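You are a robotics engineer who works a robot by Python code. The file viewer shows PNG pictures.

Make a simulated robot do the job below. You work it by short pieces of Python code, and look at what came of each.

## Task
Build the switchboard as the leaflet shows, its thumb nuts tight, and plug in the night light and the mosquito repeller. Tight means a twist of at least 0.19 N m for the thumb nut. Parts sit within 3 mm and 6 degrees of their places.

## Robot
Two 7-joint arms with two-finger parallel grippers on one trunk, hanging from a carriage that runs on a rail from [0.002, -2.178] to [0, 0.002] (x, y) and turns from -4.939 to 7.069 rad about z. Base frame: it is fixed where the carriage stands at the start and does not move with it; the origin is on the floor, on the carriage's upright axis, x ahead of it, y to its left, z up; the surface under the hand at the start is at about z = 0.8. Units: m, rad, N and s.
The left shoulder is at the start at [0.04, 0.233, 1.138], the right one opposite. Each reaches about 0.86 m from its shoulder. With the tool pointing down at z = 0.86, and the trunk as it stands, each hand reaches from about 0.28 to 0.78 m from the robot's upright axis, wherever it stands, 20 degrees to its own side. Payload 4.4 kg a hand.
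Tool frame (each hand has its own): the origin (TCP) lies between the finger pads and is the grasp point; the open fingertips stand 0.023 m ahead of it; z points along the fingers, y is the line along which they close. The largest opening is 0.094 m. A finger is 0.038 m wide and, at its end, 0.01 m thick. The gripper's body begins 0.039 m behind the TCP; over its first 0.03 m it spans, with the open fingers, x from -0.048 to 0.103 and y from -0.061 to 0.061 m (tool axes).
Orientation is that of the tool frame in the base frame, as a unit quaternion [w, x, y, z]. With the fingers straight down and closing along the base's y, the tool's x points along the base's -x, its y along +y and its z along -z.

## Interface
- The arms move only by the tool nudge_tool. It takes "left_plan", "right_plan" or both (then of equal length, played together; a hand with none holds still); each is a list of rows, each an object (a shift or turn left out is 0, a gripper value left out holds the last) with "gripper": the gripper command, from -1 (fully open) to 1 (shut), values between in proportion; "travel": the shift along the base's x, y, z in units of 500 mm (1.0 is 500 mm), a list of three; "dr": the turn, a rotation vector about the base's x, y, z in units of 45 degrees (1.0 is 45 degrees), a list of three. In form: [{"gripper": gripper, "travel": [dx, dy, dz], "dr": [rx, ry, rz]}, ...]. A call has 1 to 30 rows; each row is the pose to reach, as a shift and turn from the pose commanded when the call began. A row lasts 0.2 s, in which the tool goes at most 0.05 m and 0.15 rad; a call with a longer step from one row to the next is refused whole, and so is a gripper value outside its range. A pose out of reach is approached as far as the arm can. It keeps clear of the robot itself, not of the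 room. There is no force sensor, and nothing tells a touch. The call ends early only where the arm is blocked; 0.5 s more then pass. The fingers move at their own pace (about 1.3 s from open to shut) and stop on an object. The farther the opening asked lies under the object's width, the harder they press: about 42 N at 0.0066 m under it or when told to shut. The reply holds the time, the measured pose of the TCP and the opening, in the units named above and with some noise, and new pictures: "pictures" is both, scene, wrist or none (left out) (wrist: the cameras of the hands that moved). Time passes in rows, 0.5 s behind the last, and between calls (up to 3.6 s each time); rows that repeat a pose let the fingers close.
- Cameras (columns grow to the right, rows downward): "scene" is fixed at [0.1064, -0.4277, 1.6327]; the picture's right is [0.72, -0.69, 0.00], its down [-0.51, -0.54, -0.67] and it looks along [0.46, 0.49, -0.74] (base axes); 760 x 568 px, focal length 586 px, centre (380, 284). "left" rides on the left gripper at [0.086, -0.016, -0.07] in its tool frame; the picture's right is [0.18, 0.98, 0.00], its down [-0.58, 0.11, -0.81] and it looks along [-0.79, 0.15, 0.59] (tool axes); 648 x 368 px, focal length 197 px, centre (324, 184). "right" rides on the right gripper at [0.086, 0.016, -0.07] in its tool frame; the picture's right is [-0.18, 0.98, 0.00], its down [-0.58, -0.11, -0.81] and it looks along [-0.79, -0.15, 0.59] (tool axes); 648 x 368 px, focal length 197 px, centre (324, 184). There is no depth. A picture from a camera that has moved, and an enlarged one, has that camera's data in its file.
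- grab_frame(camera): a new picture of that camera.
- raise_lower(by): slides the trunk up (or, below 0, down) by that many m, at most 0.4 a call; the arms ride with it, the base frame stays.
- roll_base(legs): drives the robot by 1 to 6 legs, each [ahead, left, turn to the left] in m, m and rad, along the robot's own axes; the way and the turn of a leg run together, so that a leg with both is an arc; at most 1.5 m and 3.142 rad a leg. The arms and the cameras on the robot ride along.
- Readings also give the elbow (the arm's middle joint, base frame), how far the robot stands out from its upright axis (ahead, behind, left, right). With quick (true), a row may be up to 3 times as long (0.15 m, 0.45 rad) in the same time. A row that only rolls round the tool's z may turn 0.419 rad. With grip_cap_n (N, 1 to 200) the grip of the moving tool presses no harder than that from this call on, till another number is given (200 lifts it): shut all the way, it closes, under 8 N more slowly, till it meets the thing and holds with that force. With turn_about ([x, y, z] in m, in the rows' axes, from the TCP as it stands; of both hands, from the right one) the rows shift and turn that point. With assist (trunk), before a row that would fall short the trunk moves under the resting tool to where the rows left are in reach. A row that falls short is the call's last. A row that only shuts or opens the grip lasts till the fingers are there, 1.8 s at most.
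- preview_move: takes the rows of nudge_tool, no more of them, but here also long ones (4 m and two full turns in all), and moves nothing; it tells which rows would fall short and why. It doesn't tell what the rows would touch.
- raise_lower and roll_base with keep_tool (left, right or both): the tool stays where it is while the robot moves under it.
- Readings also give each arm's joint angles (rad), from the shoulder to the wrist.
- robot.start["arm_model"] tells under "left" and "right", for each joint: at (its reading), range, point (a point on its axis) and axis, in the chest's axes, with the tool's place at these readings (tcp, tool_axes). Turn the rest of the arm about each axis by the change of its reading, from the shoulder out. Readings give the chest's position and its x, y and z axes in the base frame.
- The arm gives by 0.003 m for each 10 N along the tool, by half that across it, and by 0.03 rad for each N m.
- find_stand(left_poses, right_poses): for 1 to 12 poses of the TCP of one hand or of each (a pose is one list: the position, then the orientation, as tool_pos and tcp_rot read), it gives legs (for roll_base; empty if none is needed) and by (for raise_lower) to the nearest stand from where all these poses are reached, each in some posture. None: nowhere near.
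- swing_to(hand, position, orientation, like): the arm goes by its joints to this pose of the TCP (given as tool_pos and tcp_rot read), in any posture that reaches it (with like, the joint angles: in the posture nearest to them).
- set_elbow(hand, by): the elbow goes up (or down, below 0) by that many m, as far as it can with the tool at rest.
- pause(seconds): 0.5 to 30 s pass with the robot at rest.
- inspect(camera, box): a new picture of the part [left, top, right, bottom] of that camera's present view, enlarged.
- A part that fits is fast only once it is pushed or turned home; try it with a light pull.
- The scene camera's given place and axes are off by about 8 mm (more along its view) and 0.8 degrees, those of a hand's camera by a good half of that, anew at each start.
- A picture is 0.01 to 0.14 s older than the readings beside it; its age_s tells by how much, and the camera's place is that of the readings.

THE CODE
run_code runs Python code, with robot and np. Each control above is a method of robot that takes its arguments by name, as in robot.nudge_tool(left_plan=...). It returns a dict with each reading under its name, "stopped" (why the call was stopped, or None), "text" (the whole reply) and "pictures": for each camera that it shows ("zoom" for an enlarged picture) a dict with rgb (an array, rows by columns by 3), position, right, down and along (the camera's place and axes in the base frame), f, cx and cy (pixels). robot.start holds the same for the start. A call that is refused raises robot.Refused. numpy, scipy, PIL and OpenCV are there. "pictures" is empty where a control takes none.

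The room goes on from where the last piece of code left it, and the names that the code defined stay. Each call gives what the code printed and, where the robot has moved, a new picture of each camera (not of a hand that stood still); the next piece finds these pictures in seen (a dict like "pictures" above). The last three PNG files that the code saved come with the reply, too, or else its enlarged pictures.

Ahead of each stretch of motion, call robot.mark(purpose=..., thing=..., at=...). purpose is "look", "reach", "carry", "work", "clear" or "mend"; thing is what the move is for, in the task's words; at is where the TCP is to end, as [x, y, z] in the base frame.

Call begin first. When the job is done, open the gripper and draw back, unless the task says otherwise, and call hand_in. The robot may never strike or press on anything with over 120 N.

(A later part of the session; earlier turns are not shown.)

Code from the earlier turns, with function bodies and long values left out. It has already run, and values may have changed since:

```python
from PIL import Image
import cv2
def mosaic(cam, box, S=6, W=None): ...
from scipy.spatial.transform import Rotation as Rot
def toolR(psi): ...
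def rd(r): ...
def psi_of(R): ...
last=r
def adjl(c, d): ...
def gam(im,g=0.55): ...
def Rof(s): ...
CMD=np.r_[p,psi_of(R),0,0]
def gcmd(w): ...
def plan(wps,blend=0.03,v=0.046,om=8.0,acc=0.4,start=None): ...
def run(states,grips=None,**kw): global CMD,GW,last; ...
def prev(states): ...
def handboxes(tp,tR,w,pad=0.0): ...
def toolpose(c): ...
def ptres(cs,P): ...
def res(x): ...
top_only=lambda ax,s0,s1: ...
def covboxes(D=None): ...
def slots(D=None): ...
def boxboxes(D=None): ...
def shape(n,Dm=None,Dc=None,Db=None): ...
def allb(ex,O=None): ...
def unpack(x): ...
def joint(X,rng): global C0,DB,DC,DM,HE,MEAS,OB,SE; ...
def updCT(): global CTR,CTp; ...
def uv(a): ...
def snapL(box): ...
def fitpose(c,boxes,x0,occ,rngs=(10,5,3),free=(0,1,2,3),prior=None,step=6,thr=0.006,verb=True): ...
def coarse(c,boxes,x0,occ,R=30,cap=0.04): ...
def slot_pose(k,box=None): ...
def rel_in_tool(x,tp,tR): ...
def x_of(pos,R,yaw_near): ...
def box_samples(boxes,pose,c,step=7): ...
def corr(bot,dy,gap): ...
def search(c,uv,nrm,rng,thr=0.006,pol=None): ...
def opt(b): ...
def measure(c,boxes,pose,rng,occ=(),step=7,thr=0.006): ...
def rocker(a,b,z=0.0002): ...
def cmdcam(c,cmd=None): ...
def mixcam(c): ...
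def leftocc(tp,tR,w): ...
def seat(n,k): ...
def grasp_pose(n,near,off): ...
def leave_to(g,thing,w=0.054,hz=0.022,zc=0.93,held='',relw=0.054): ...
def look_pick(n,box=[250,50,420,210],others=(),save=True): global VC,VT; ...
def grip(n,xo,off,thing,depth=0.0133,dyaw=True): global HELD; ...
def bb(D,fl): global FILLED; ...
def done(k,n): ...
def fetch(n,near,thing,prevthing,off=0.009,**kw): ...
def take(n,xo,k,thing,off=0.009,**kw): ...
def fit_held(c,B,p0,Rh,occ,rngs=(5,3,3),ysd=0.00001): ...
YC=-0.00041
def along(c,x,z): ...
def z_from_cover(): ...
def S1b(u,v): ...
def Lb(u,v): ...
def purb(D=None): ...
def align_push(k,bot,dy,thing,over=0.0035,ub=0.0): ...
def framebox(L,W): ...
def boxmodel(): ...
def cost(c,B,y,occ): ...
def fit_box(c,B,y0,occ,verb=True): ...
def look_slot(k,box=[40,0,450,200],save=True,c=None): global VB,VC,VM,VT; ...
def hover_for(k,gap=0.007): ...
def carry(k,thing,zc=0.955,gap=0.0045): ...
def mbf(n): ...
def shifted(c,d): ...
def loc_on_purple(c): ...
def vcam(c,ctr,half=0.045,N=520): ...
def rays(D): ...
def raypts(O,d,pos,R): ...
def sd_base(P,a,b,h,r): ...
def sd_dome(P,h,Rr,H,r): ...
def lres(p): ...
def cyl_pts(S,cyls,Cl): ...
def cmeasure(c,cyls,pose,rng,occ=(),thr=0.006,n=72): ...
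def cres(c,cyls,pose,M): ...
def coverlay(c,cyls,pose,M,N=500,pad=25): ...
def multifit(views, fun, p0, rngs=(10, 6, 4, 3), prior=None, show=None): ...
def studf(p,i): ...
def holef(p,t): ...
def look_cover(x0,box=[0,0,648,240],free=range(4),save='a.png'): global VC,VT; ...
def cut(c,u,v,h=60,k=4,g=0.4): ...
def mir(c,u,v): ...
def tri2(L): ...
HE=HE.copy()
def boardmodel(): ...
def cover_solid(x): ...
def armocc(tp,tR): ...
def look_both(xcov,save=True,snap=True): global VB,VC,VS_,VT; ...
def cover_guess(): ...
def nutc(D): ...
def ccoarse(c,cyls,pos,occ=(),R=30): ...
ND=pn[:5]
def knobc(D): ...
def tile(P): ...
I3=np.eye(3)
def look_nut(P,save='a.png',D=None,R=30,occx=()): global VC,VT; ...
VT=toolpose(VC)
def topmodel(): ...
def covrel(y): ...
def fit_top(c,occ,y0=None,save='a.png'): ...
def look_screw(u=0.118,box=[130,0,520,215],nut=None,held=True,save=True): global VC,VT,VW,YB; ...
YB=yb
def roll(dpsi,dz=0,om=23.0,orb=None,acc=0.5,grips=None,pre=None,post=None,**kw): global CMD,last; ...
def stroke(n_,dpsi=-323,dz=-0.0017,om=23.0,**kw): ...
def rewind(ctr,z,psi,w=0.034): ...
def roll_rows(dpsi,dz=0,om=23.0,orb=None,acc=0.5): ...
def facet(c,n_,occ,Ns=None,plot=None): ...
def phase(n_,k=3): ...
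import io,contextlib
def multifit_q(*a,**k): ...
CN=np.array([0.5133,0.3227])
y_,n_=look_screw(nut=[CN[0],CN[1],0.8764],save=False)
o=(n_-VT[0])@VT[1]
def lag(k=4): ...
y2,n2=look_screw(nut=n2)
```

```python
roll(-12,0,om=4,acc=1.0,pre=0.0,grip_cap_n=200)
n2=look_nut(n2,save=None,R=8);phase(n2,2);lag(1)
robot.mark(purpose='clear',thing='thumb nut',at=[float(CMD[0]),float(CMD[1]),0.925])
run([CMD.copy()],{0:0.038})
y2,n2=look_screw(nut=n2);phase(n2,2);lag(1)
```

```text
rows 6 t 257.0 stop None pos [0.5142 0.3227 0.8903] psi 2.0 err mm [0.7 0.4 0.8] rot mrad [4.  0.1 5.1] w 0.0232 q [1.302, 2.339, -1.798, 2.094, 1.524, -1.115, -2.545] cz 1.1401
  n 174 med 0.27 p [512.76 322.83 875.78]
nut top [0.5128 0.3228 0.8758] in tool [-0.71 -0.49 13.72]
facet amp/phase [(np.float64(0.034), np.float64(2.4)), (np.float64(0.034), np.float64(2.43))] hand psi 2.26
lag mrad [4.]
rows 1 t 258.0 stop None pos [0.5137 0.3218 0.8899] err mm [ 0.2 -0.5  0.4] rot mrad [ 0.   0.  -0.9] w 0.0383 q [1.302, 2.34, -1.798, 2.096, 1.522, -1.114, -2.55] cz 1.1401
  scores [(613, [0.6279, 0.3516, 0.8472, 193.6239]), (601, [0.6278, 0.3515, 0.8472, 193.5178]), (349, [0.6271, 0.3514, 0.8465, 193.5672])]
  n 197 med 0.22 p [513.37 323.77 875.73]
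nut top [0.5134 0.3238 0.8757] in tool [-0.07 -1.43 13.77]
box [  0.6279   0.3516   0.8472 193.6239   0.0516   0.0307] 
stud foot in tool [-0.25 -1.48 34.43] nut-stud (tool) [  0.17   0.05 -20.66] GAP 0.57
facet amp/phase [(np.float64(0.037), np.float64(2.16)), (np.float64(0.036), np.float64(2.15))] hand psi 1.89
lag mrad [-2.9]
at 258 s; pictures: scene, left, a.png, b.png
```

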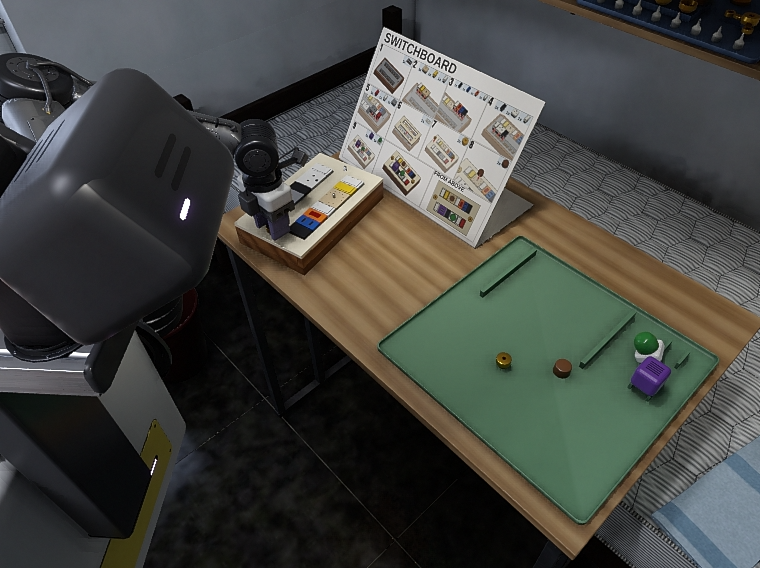

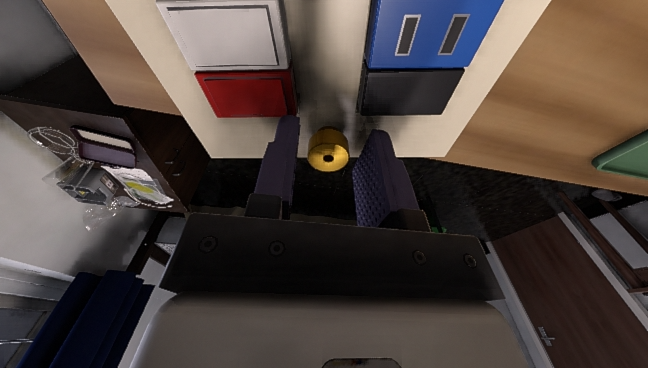

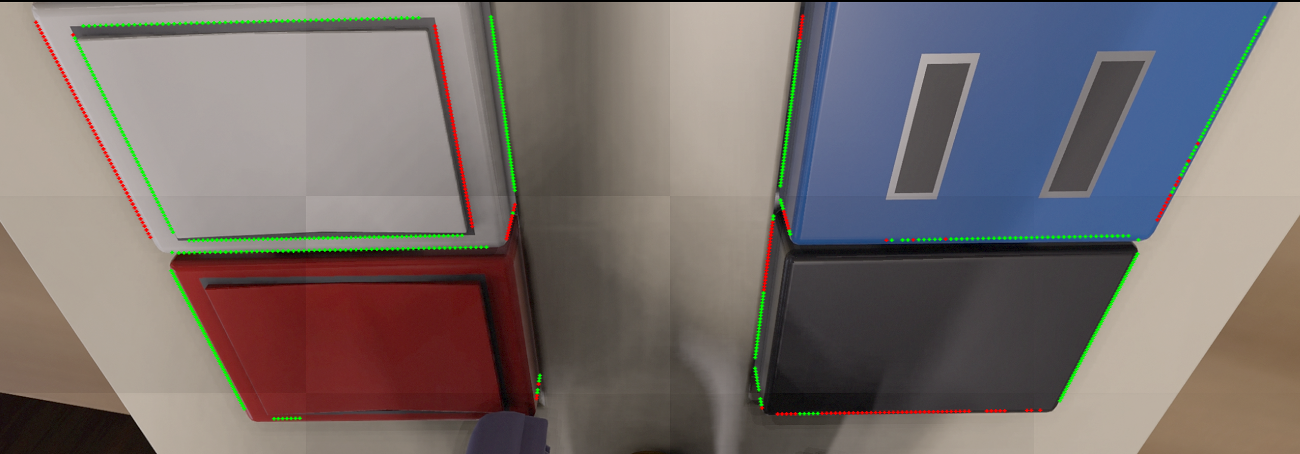

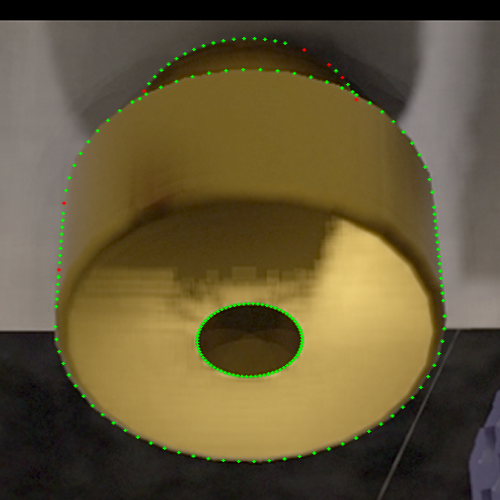

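```python
CN=np.array([0.5132,0.3234])
rewind(CN,0.8895,110.,w=0.034)
n_=look_nut([CN[0],CN[1],0.8757],save=None,R=12);phase(n_,2);lag(1)
o=(n_-VT[0])@VT[1]
if abs(o[1]-YC)<0.0012 and abs(o[0])<0.0015:
    stroke(n_,dpsi=-22.5,dz=0,om=4.5,acc=1.0)
    y2,n2=look_screw(nut=n_);phase(n2,2);lag(1)
```

```text
rows 8 t 260.4 stop None pos [0.5134 0.324  0.8894] psi 110.0 err mm [-0.2  0.5 -0.1] rot mrad [ 1.6 -1.1  1.9] w 0.0344 q [1.319, 2.349, -1.784, 2.094, 1.527, -1.143, -0.67] cz 1.1342
  n 189 med 0.31 p [511.99 322.69 875.74]
nut top [0.512  0.3227 0.8757] in tool [-0.26 -1.82 13.76]
facet amp/phase [(np.float64(0.03), np.float64(2.19)), (np.float64(0.03), np.float64(2.24))] hand psi 110.13
lag mrad [2.5]
at 260 s; pictures: scene, left, 1812_zoom.png, 1813_zoom.png, 1814_zoom.png
```

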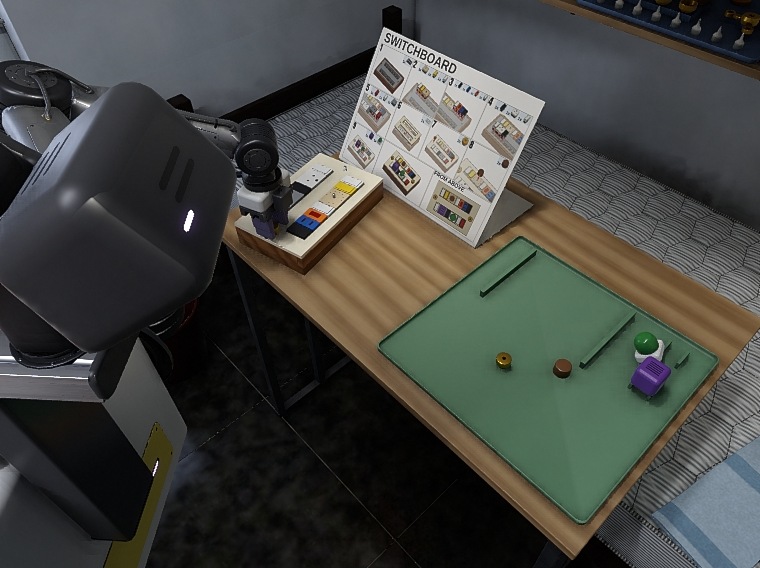

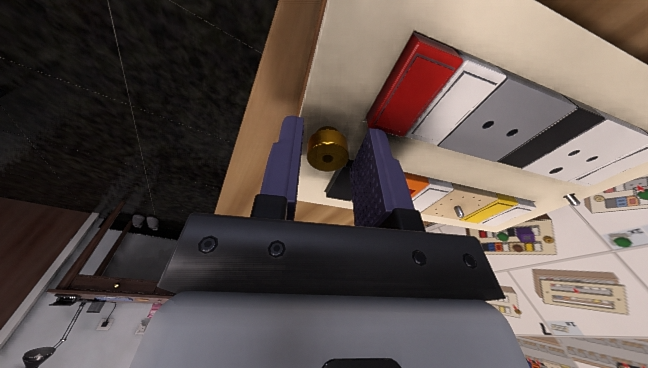

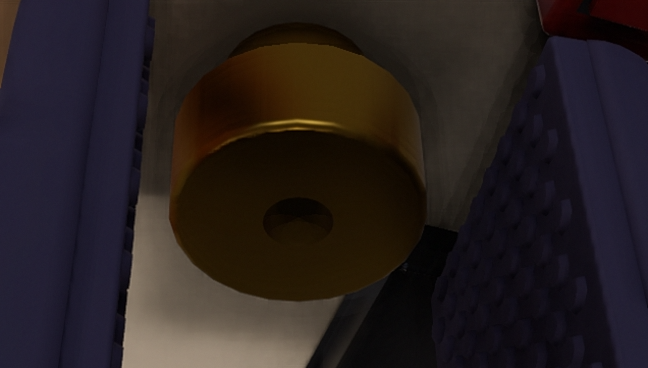

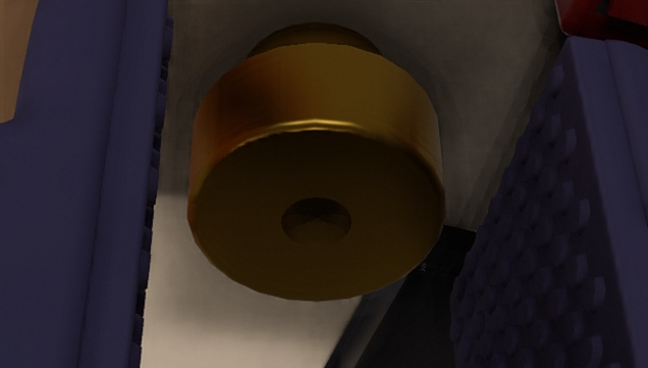

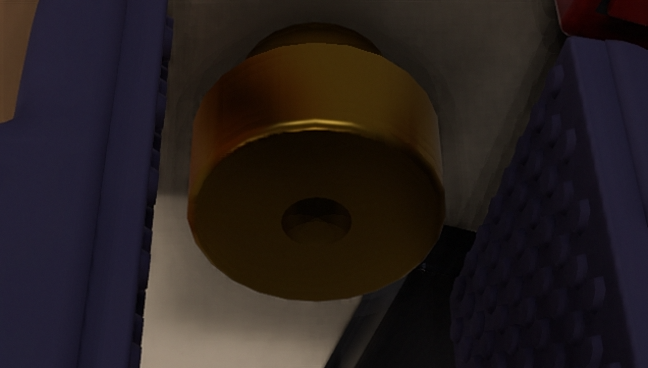

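```python
tp,tR=VT;o=(n_-tp)@tR;d=tR@[0,(o[1]-YC)*0.8,0];s=CMD.copy();s[:2]+=d[:2]
robot.mark(purpose='work',thing='thumb nut',at=[float(a) for a in s[:3]])
run([s,s],{1:0.0})
n2=look_nut(n_,save=None,R=12);phase(n2,2);lag(1)
roll(-22.5,0,om=4.5,acc=1.0)
y2,n2=look_screw(nut=n2);phase(n2,2);lag(1)
```

```text
rows 2 t 261.3 stop None pos [0.512  0.3238 0.8894] err mm [-0.5  0.6 -0.1] rot mrad [ 1.6 -1.1 -0.9] w 0.0238 q [1.318, 2.353, -1.785, 2.1, 1.525, -1.141, -0.672] cz 1.1342
  n 162 med 0.32 p [512.34 322.56 876.04]
nut top [0.5123 0.3226 0.876 ] in tool [-0.5  -0.4  13.46]
facet amp/phase [(np.float64(0.043), np.float64(1.94)), (np.float64(0.04), np.float64(2.0))] hand psi 109.99
lag mrad [0.7]
rows 7 t 263.0 stop None pos [0.5123 0.3239 0.8894] psi 87.5 err mm [-0.2  0.7 -0.1] rot mrad [ 1.4 -1.4  6.9] w 0.0238 q [1.311, 2.349, -1.789, 2.098, 1.525, -1.129, -1.056] cz 1.1367
  scores [(633, [0.6269, 0.3495, 0.8479, 193.2906]), (565, [0.6269, 0.3505, 0.8487, 193.6601]), (559, [0.6271, 0.3503, 0.8485, 193.7332])]
  n 170 med 0.33 p [512.13 322.66 876.02]
nut top [0.5121 0.3227 0.876 ] in tool [-0.51 -0.41 13.48]
box [  0.6269   0.3495   0.8479 193.2906  -0.0741   0.0064] 
stud foot in tool [-0.8  -0.54 33.71] nut-stud (tool) [  0.28   0.12 -20.23] GAP 0.15
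facet amp/phase [(np.float64(0.035), np.float64(10.15)), (np.float64(0.036), np.float64(10.15))] hand psi 87.91
lag mrad [7.4]
at 263 s; pictures: scene, left, a.png, b.png
```

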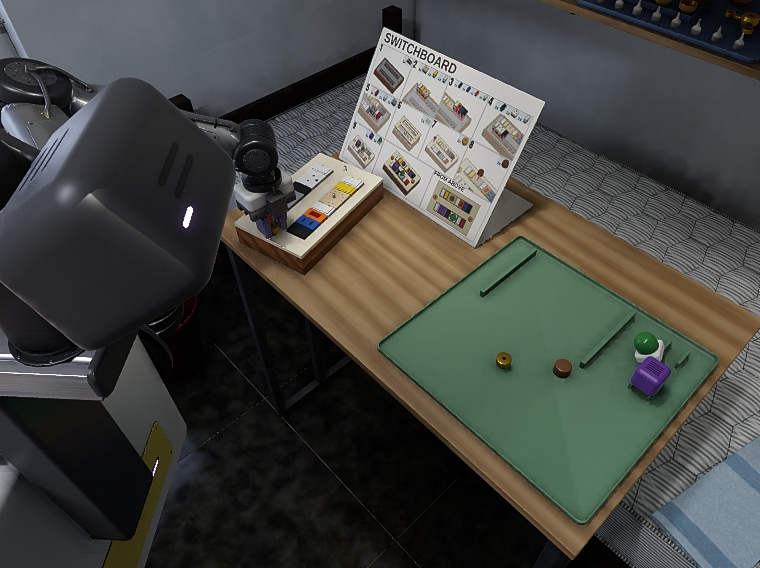

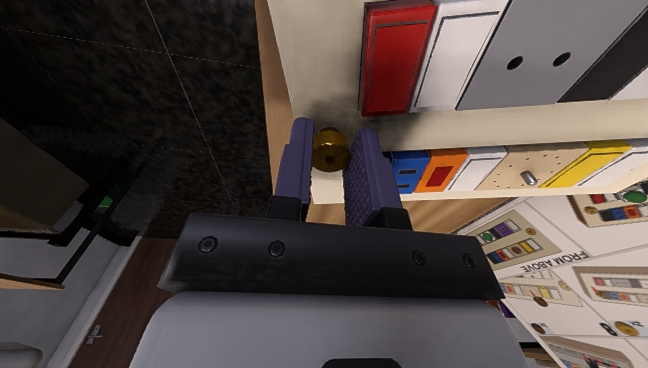

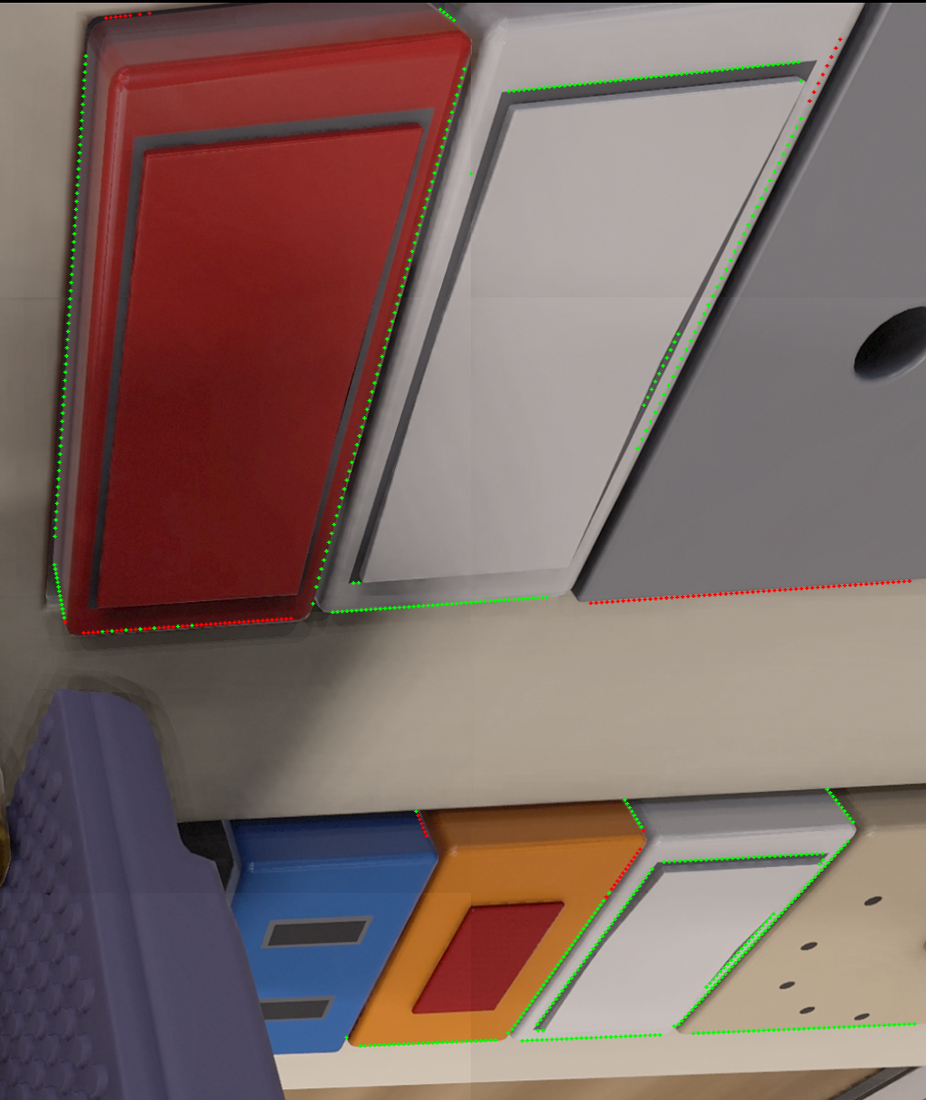

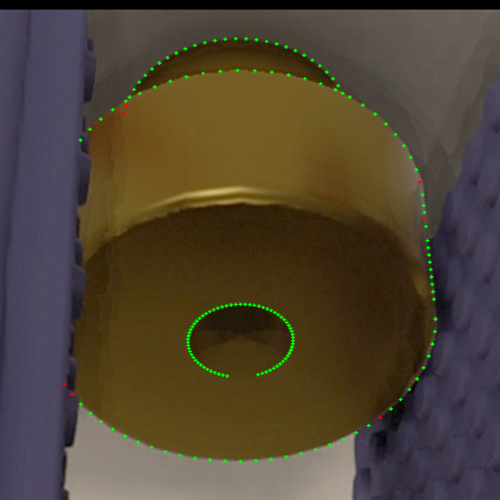

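```python
def lagv():
    c=adjl(robot.grab_frame(camera='left')['pictures']['left'],HE);tp,tR=toolpose(c)
    return 0.5*(Rot.from_matrix(tR@Rof(CMD).T).as_rotvec()[2]+Rot.from_matrix(rd(last)[1]@Rof(CMD).T).as_rotvec()[2])*1e3
def snug(n2,nmax,u=0.118,step=22.5,lim=13):
    ph=np.mean([a[1] for a in phase(n2,1)]);y0=None
    for i in range(nmax):
        roll(-step,0,om=5.7,acc=1.0)
        y2,n2=look_screw(u=u,nut=n2);p2=phase(n2,1)[0][1];l=lagv();sl=(p2-ph+step+7.5)%15-7.5;ph=p2
        print('>>> lag %.1f slip(mod 15) %.1f box yaw %.2f'%(l,sl,y2[3]))
        if l>lim or abs(sl)>2.5 or abs(y2[3]-YB[3])>1.0: break
    return y2,n2
y2,n2=snug(n2,4)
```

```text
facet amp/phase [(np.float64(0.035), np.float64(10.01))] hand psi 87.91
rows 5 t 264.2 stop None pos [0.5125 0.3239 0.8894] psi 65.0 err mm [-0.   0.7 -0.1] rot mrad [-1.7 -1.1  6. ] w 0.0234 q [1.302, 2.346, -1.791, 2.094, 1.529, -1.119, -1.452] cz 1.138
  scores [(522, [0.6269, 0.3505, 0.8486, 193.8613]), (462, [0.6266, 0.3496, 0.8481, 193.2968]), (425, [0.6271, 0.3509, 0.8491, 193.8894])]
  n 174 med 0.31 p [511.92 322.7  876.03]
nut top [0.5119 0.3227 0.876 ] in tool [-0.65 -0.4  13.47]
box [  0.6269   0.3505   0.8486 193.8613  -0.0598  -0.0595] 
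stud foot in tool [-0.9   0.13 33.19] nut-stud (tool) [  0.25  -0.52 -19.72] GAP -0.37
facet amp/phase [(np.float64(0.036), np.float64(2.78))] hand psi 65.29
>>> lag 5.1 slip(mod 15) 0.3 box yaw 193.86
rows 5 t 265.6 stop None pos [0.5135 0.3232 0.8892] psi 42.5 err mm [ 1.   0.  -0.3] rot mrad [-1.1 -2.6 10. ] w 0.0233 q [1.316, 2.346, -1.803, 2.093, 1.518, -1.122, -1.84] cz 1.1396
  scores [(611, [0.6266, 0.3504, 0.8482, 193.4717]), (474, [0.6268, 0.3511, 0.8486, 193.8605]), (355, [0.6271, 0.351, 0.8496, 193.4267])]
  n 174 med 0.30 p [511.81 323.08 876.2 ]
nut top [0.5118 0.3231 0.8762] in tool [-0.58 -0.46 13.3 ]
box [  0.6266   0.3504   0.8482 193.4717  -0.0785   0.015 ] 
stud foot in tool [-0.64 -0.34 33.41] nut-stud (tool) [  0.06  -0.12 -20.11] GAP 0.03
facet amp/phase [(np.float64(0.034), np.float64(14.84))] hand psi 43.07
>>> lag 9.9 slip(mod 15) 4.6 box yaw 193.47
at 266 s; pictures: scene, left, a.png, b.png
```

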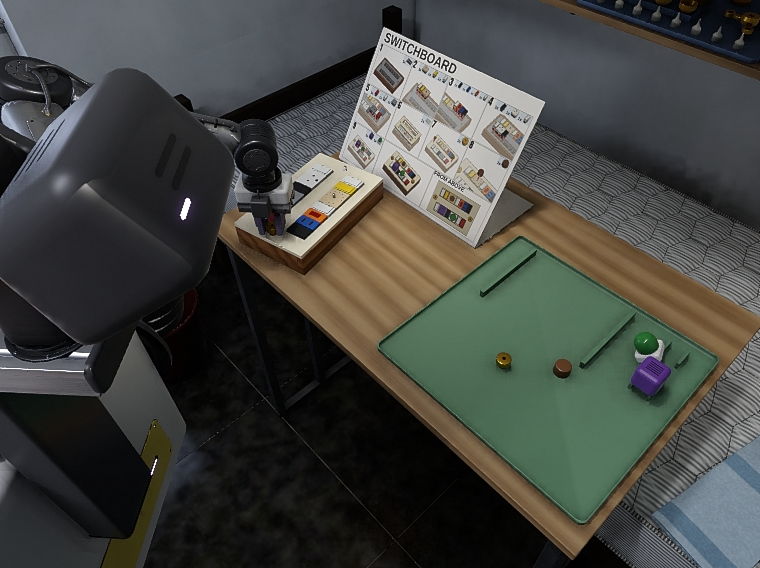

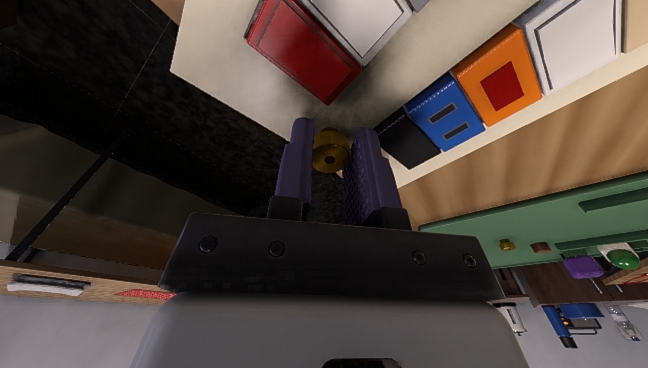

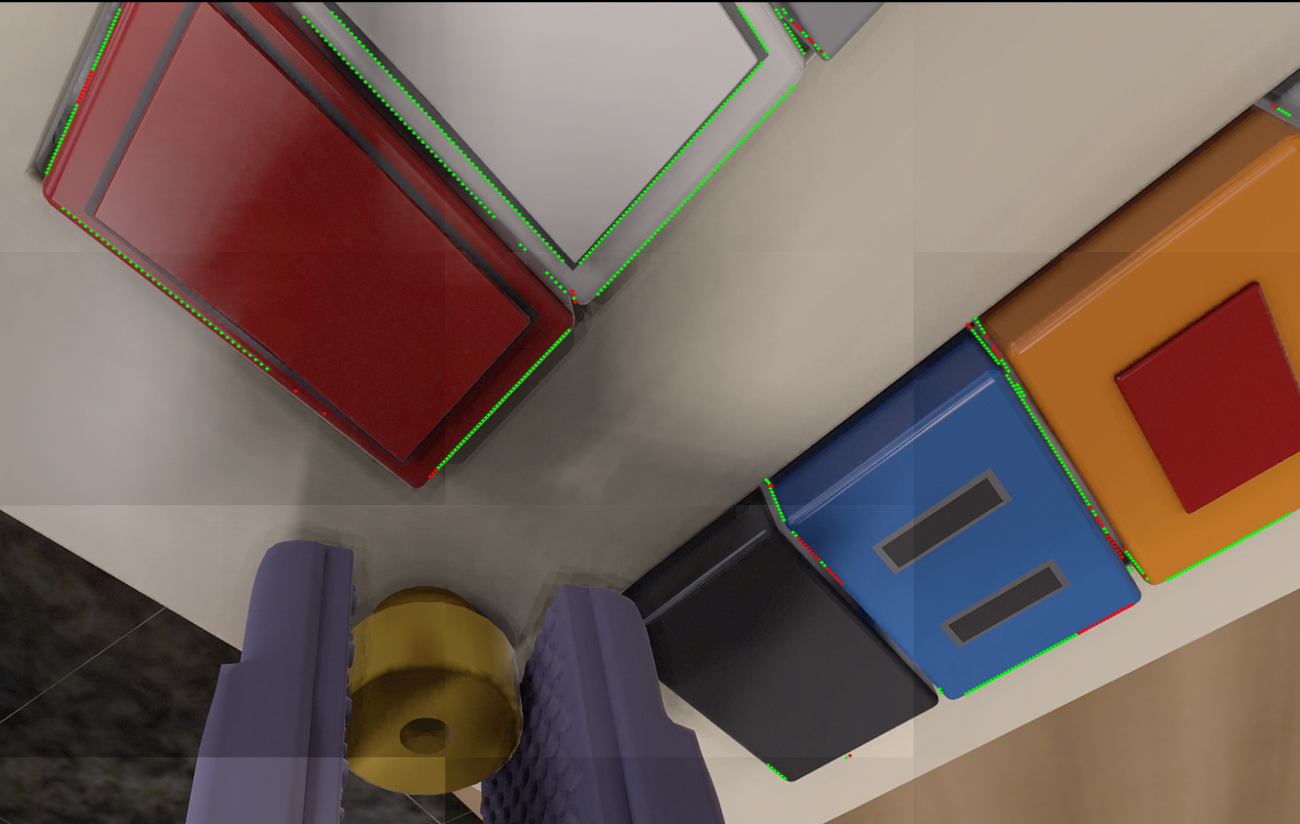

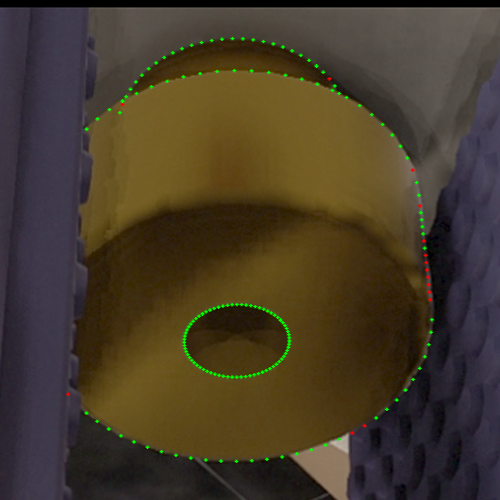

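```python
roll(-11,0,om=3.7,acc=1.0)
n2=look_nut(n2,save=None,R=8);phase(n2,2);print(lagv())
sc=mosaic('scene',[235,190,315,255]);Image.fromarray(cv2.resize(gam(sc['rgb'],0.6),None,fx=2.5,fy=2.5,interpolation=cv2.INTER_CUBIC)).save('b.png')
```

```text
rows 4 t 266.6 stop None pos [0.5133 0.3229 0.8893] psi 31.5 err mm [ 0.8 -0.3 -0.2] rot mrad [-0.3 -6.3 13.4] w 0.0234 q [1.302, 2.344, -1.801, 2.098, 1.518, -1.107, -2.023] cz 1.1395
  n 174 med 0.33 p [512.16 323.38 876.2 ]
nut top [0.5122 0.3234 0.8762] in tool [-0.25 -0.44 13.3 ]
facet amp/phase [(np.float64(0.035), np.float64(5.78)), (np.float64(0.037), np.float64(5.84))] hand psi 32.26
13.211083801152768
at 267 s; pictures: scene, left, b.png
```

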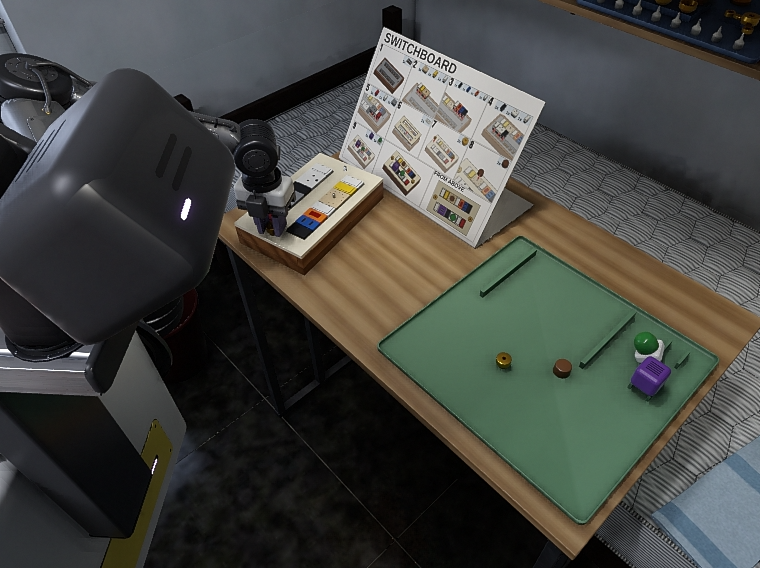

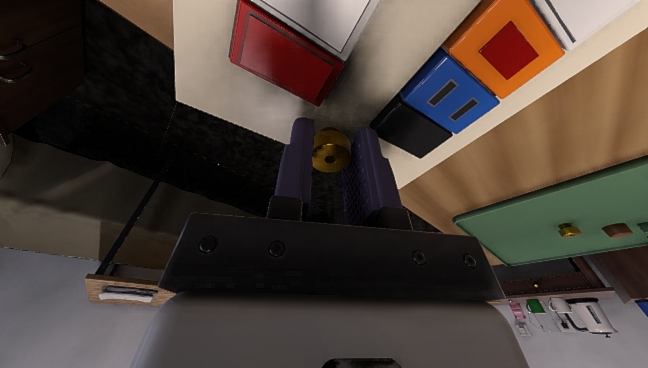

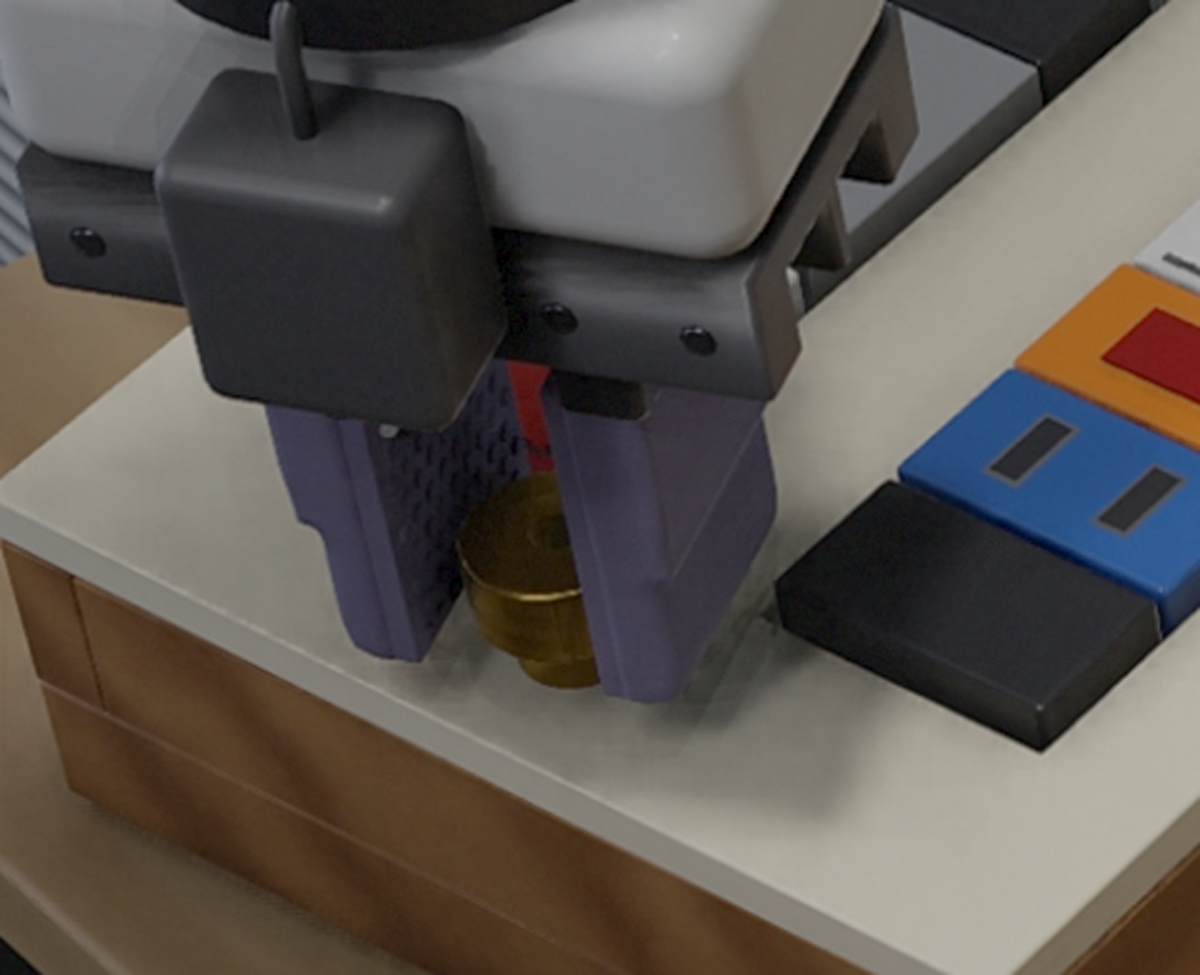

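```python
def rows_of(states,grips=None):
    R0=Rof(CMD);rows=[]
    for i,s in enumerate(states):
        flat=abs(s[4:]).max()<1e-9 and abs(CMD[4:]).max()<1e-9
        dr=[0.,0.,float((s[3]-CMD[3])/45)] if flat else [float(a) for a in Rot.from_matrix(Rof(s)@R0.T).as_rotvec()/(np.pi/4)]
        row={'travel':[float(a) for a in (s[:3]-CMD[:3])/0.5],'dr':dr}
        if grips and i in grips: row['gripper']=gcmd(grips[i])
        rows.append(row)
    return rows
robot.mark(purpose='clear',thing='thumb nut',at=[float(CMD[0]),float(CMD[1]),0.925])
run([CMD.copy()],{0:0.038});print('lag after release',lagv());phase(n2,1)
g=np.array([0.6258,-0.1572,0.838,268.])
st=plan([[CMD[0],CMD[1],0.925,CMD[3]+15],[g[0],g[1],0.925,g[3]],[g[0],g[1],g[2]+0.020,g[3]]],blend=[0.025,0.045],om=20)
print(np.round(np.array(st)[:,:4],3));prev(st)
```

```text
rows 1 t 267.4 stop None pos [0.5123 0.3247 0.8896] err mm [-0.2  1.5  0.1] rot mrad [-2.8 -4.9 -3.1] w 0.0385 q [1.3, 2.346, -1.799, 2.094, 1.527, -1.107, -2.044] cz 1.1395
lag after release -2.1347816403466298
facet amp/phase [(np.float64(0.037), np.float64(6.02))] hand psi 31.38
[[  0.513   0.323   0.898  35.127]
 [  0.514   0.319   0.919  46.21 ]
 [  0.522   0.285   0.925  64.239]
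 [  0.531   0.243   0.925  83.558]
 [  0.541   0.201   0.925 102.877]
 [  0.551   0.159   0.925 122.197]
 [  0.561   0.117   0.925 141.516]
 [  0.571   0.075   0.925 160.835]
 [  0.581   0.033   0.925 180.155]
 [  0.591  -0.009   0.925 199.474]
 [  0.601  -0.05    0.925 218.793]
 [  0.611  -0.092   0.925 238.113]
 [  0.62   -0.134   0.922 257.431]
 [  0.626  -0.157   0.892 267.991]
 [  0.626  -0.157   0.867 268.   ]
 [  0.626  -0.157   0.858 268.   ]]
every row is in reach
at 267 s; pictures: scene, left, 1895_zoom.png
```

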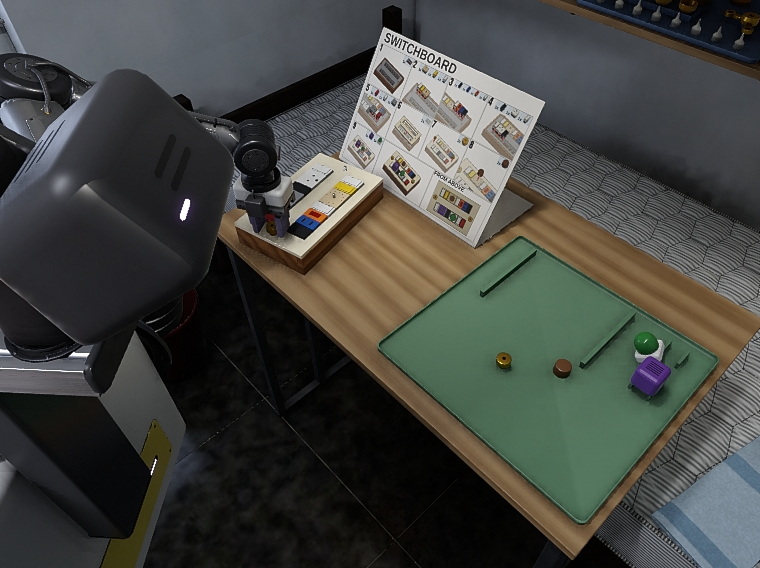

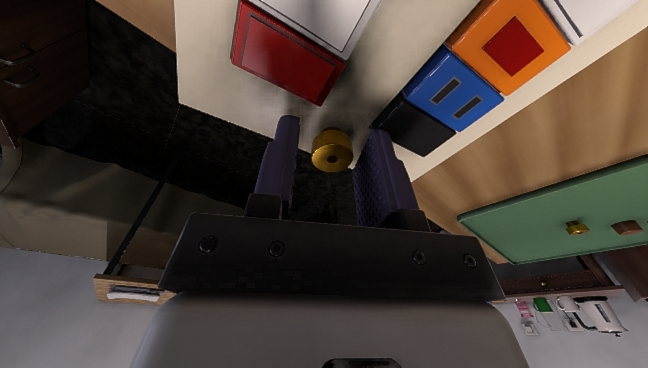

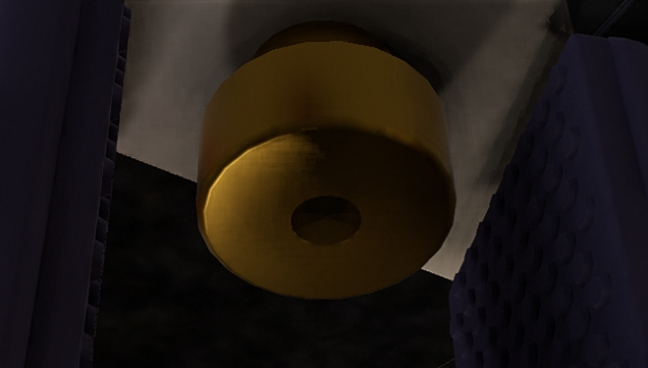

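```python
robot.mark(purpose='reach',thing='thumb nut',at=[float(a) for a in g[:3]])
try:
    run(st)
    m1=look_nut([0.6258,-0.1568,0.824],R=40)
except robot.Refused as e: print(e)
```

```text
row 2 steps farther than a row can; nothing moved
at 267 s; pictures: scene
```

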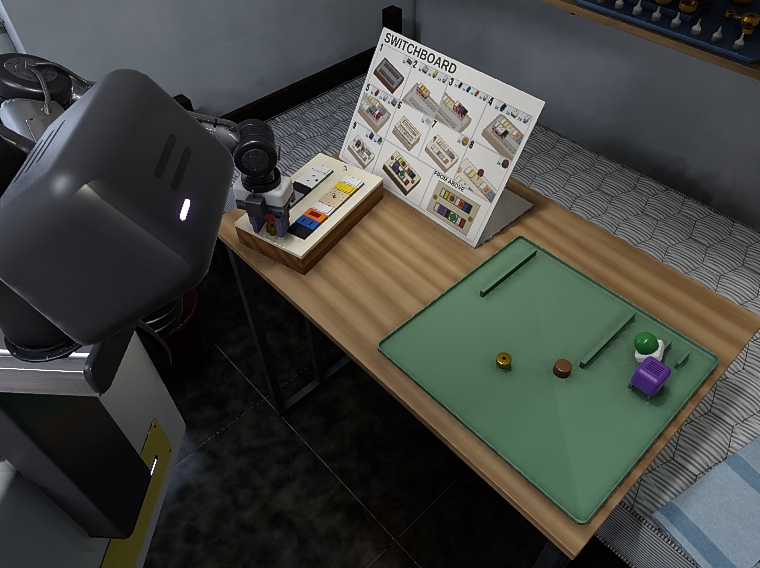

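```python
g=np.array([0.6258,-0.1568,0.838,200.])
st=plan([[CMD[0],CMD[1],0.925,CMD[3]+14],[g[0],g[1],0.925,g[3]-16],[g[0],g[1],g[2]+0.020,g[3]]],blend=[0.025,0.045],om=8.4)
t=robot.preview_move(left_plan=rows_of(st))['text'];print(t)
if t.startswith('every'):
    robot.mark(purpose='reach',thing='thumb nut',at=[float(a) for a in g[:3]])
    run(st)
    m1=look_nut([0.6258,-0.1568,0.824],R=40)
    sc=mosaic('scene',[235,190,315,255]);Image.fromarray(cv2.resize(gam(sc['rgb'],0.6),None,fx=2.5,fy=2.5,interpolation=cv2.INTER_CUBIC)).save('b.png')
```

```text
every row is in reach
rows 23 t 272.4 stop None pos [ 0.6255 -0.1559  0.8574] err mm [-0.3  0.9 -0.6] rot mrad [5.6 3.  0.6] w 0.0385 q [1.227, 1.08, -1.443, 1.723, 1.388, -1.426, 1.805] cz 1.1392
  n 190 med 0.19 p [ 625.8  -158.54  824.08]
nut top [ 0.6258 -0.1585  0.8241] in tool [ 0.6  -1.85 33.91]
at 272 s; pictures: scene, left, a.png, b.png
```

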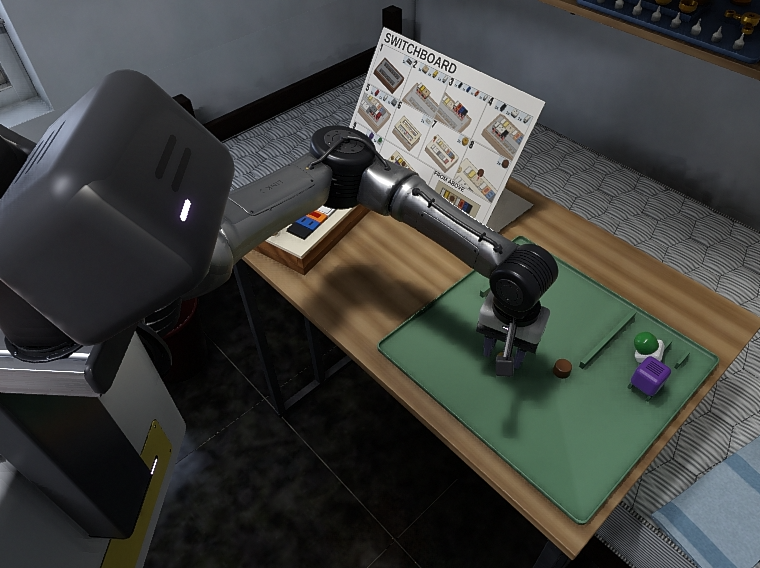

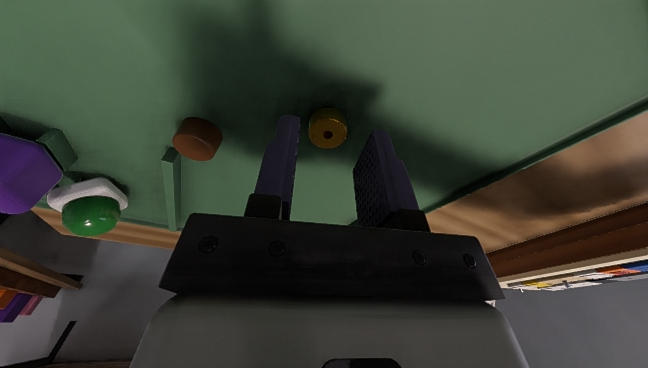

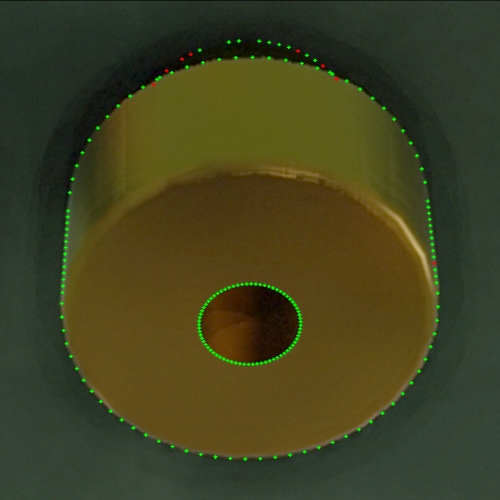

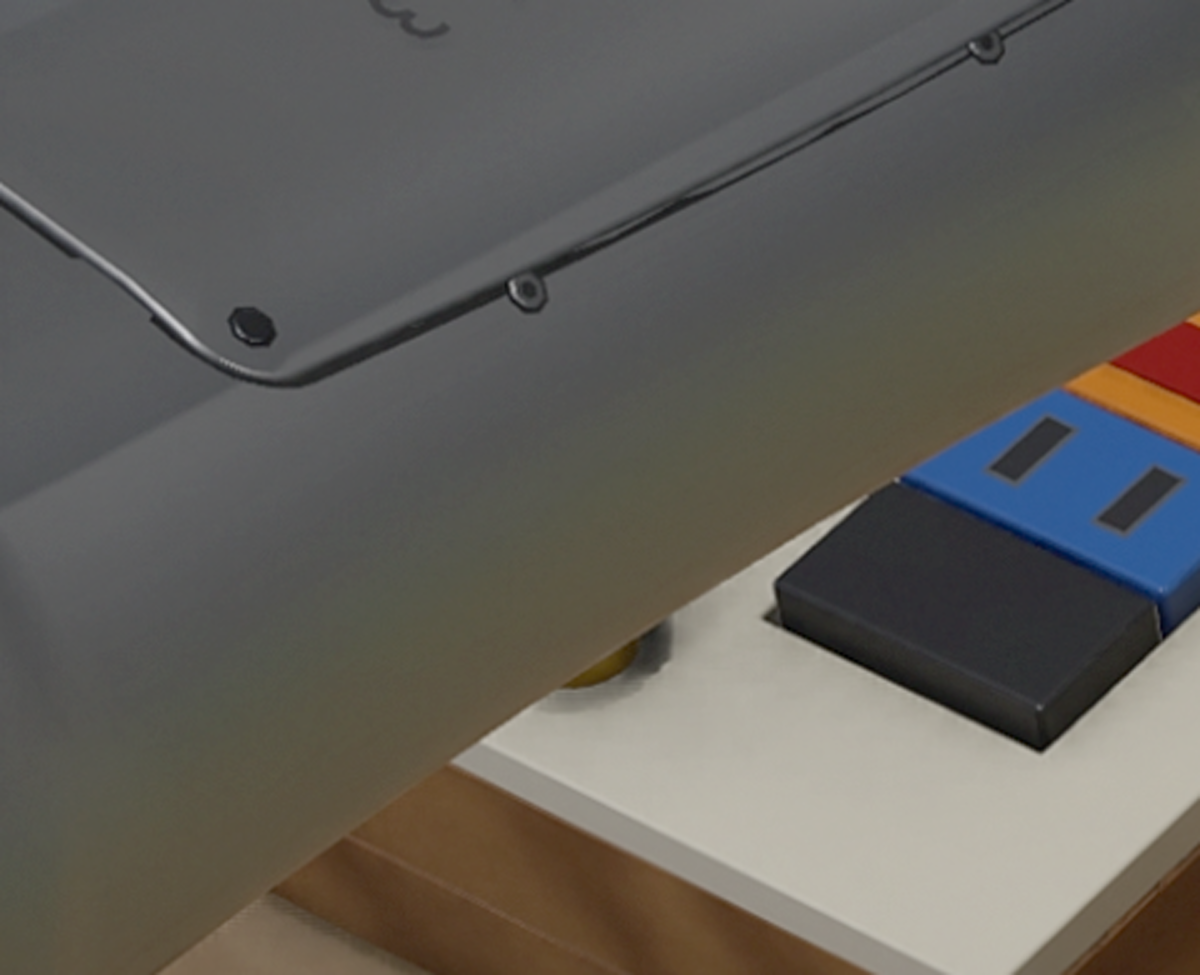

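```python
VK1=mixcam(snapL([0,90,240,250]));VK1T=toolpose(VK1)
tR=toolR(200.);g=np.r_[m1[:2]-(tR@[0.0002,YC,0])[:2],0.8376,200.]
robot.mark(purpose='reach',thing='thumb nut',at=[float(a) for a in g[:3]])
run(plan([g],v=0.02))
m2=look_nut(m1,R=20);o=(m2-VT[0])@VT[1]
if abs(o[0])<0.0012 and abs(o[1]-YC)<0.0015:
    run([CMD.copy()],{0:0.0},grip_cap_n=20)
    m3=look_nut(m2,R=12);NH=(m3-VT[0])@VT[1]
Image.fromarray(gam(VK1['rgb'])).save('b.png')
```

```text
rows 4 t 273.4 stop None pos [ 0.6256 -0.1581  0.8381] err mm [-0.2 -0.   0.5] rot mrad [ 5.6  3.  -3.3] w 0.0385 q [1.234, 1.068, -1.497, 1.7, 1.382, -1.377, 1.801] cz 1.1371
  n 191 med 0.20 p [ 625.75 -158.73  823.88]
nut top [ 0.6257 -0.1587  0.8239] in tool [ 0.3  -0.66 13.72]
rows 1 t 274.6 stop None pos [ 0.6258 -0.1582  0.8381] err mm [-0.  -0.1  0.5] rot mrad [ 5.6  3.  -3.3] w 0.0243 q [1.232, 1.068, -1.497, 1.7, 1.382, -1.377, 1.801] cz 1.1371
  n 166 med 0.24 p [ 625.62 -158.62  823.89]
nut top [ 0.6256 -0.1586  0.8239] in tool [ 0.39 -0.51 13.71]
at 275 s; pictures: scene, left, a.png, b.png
```

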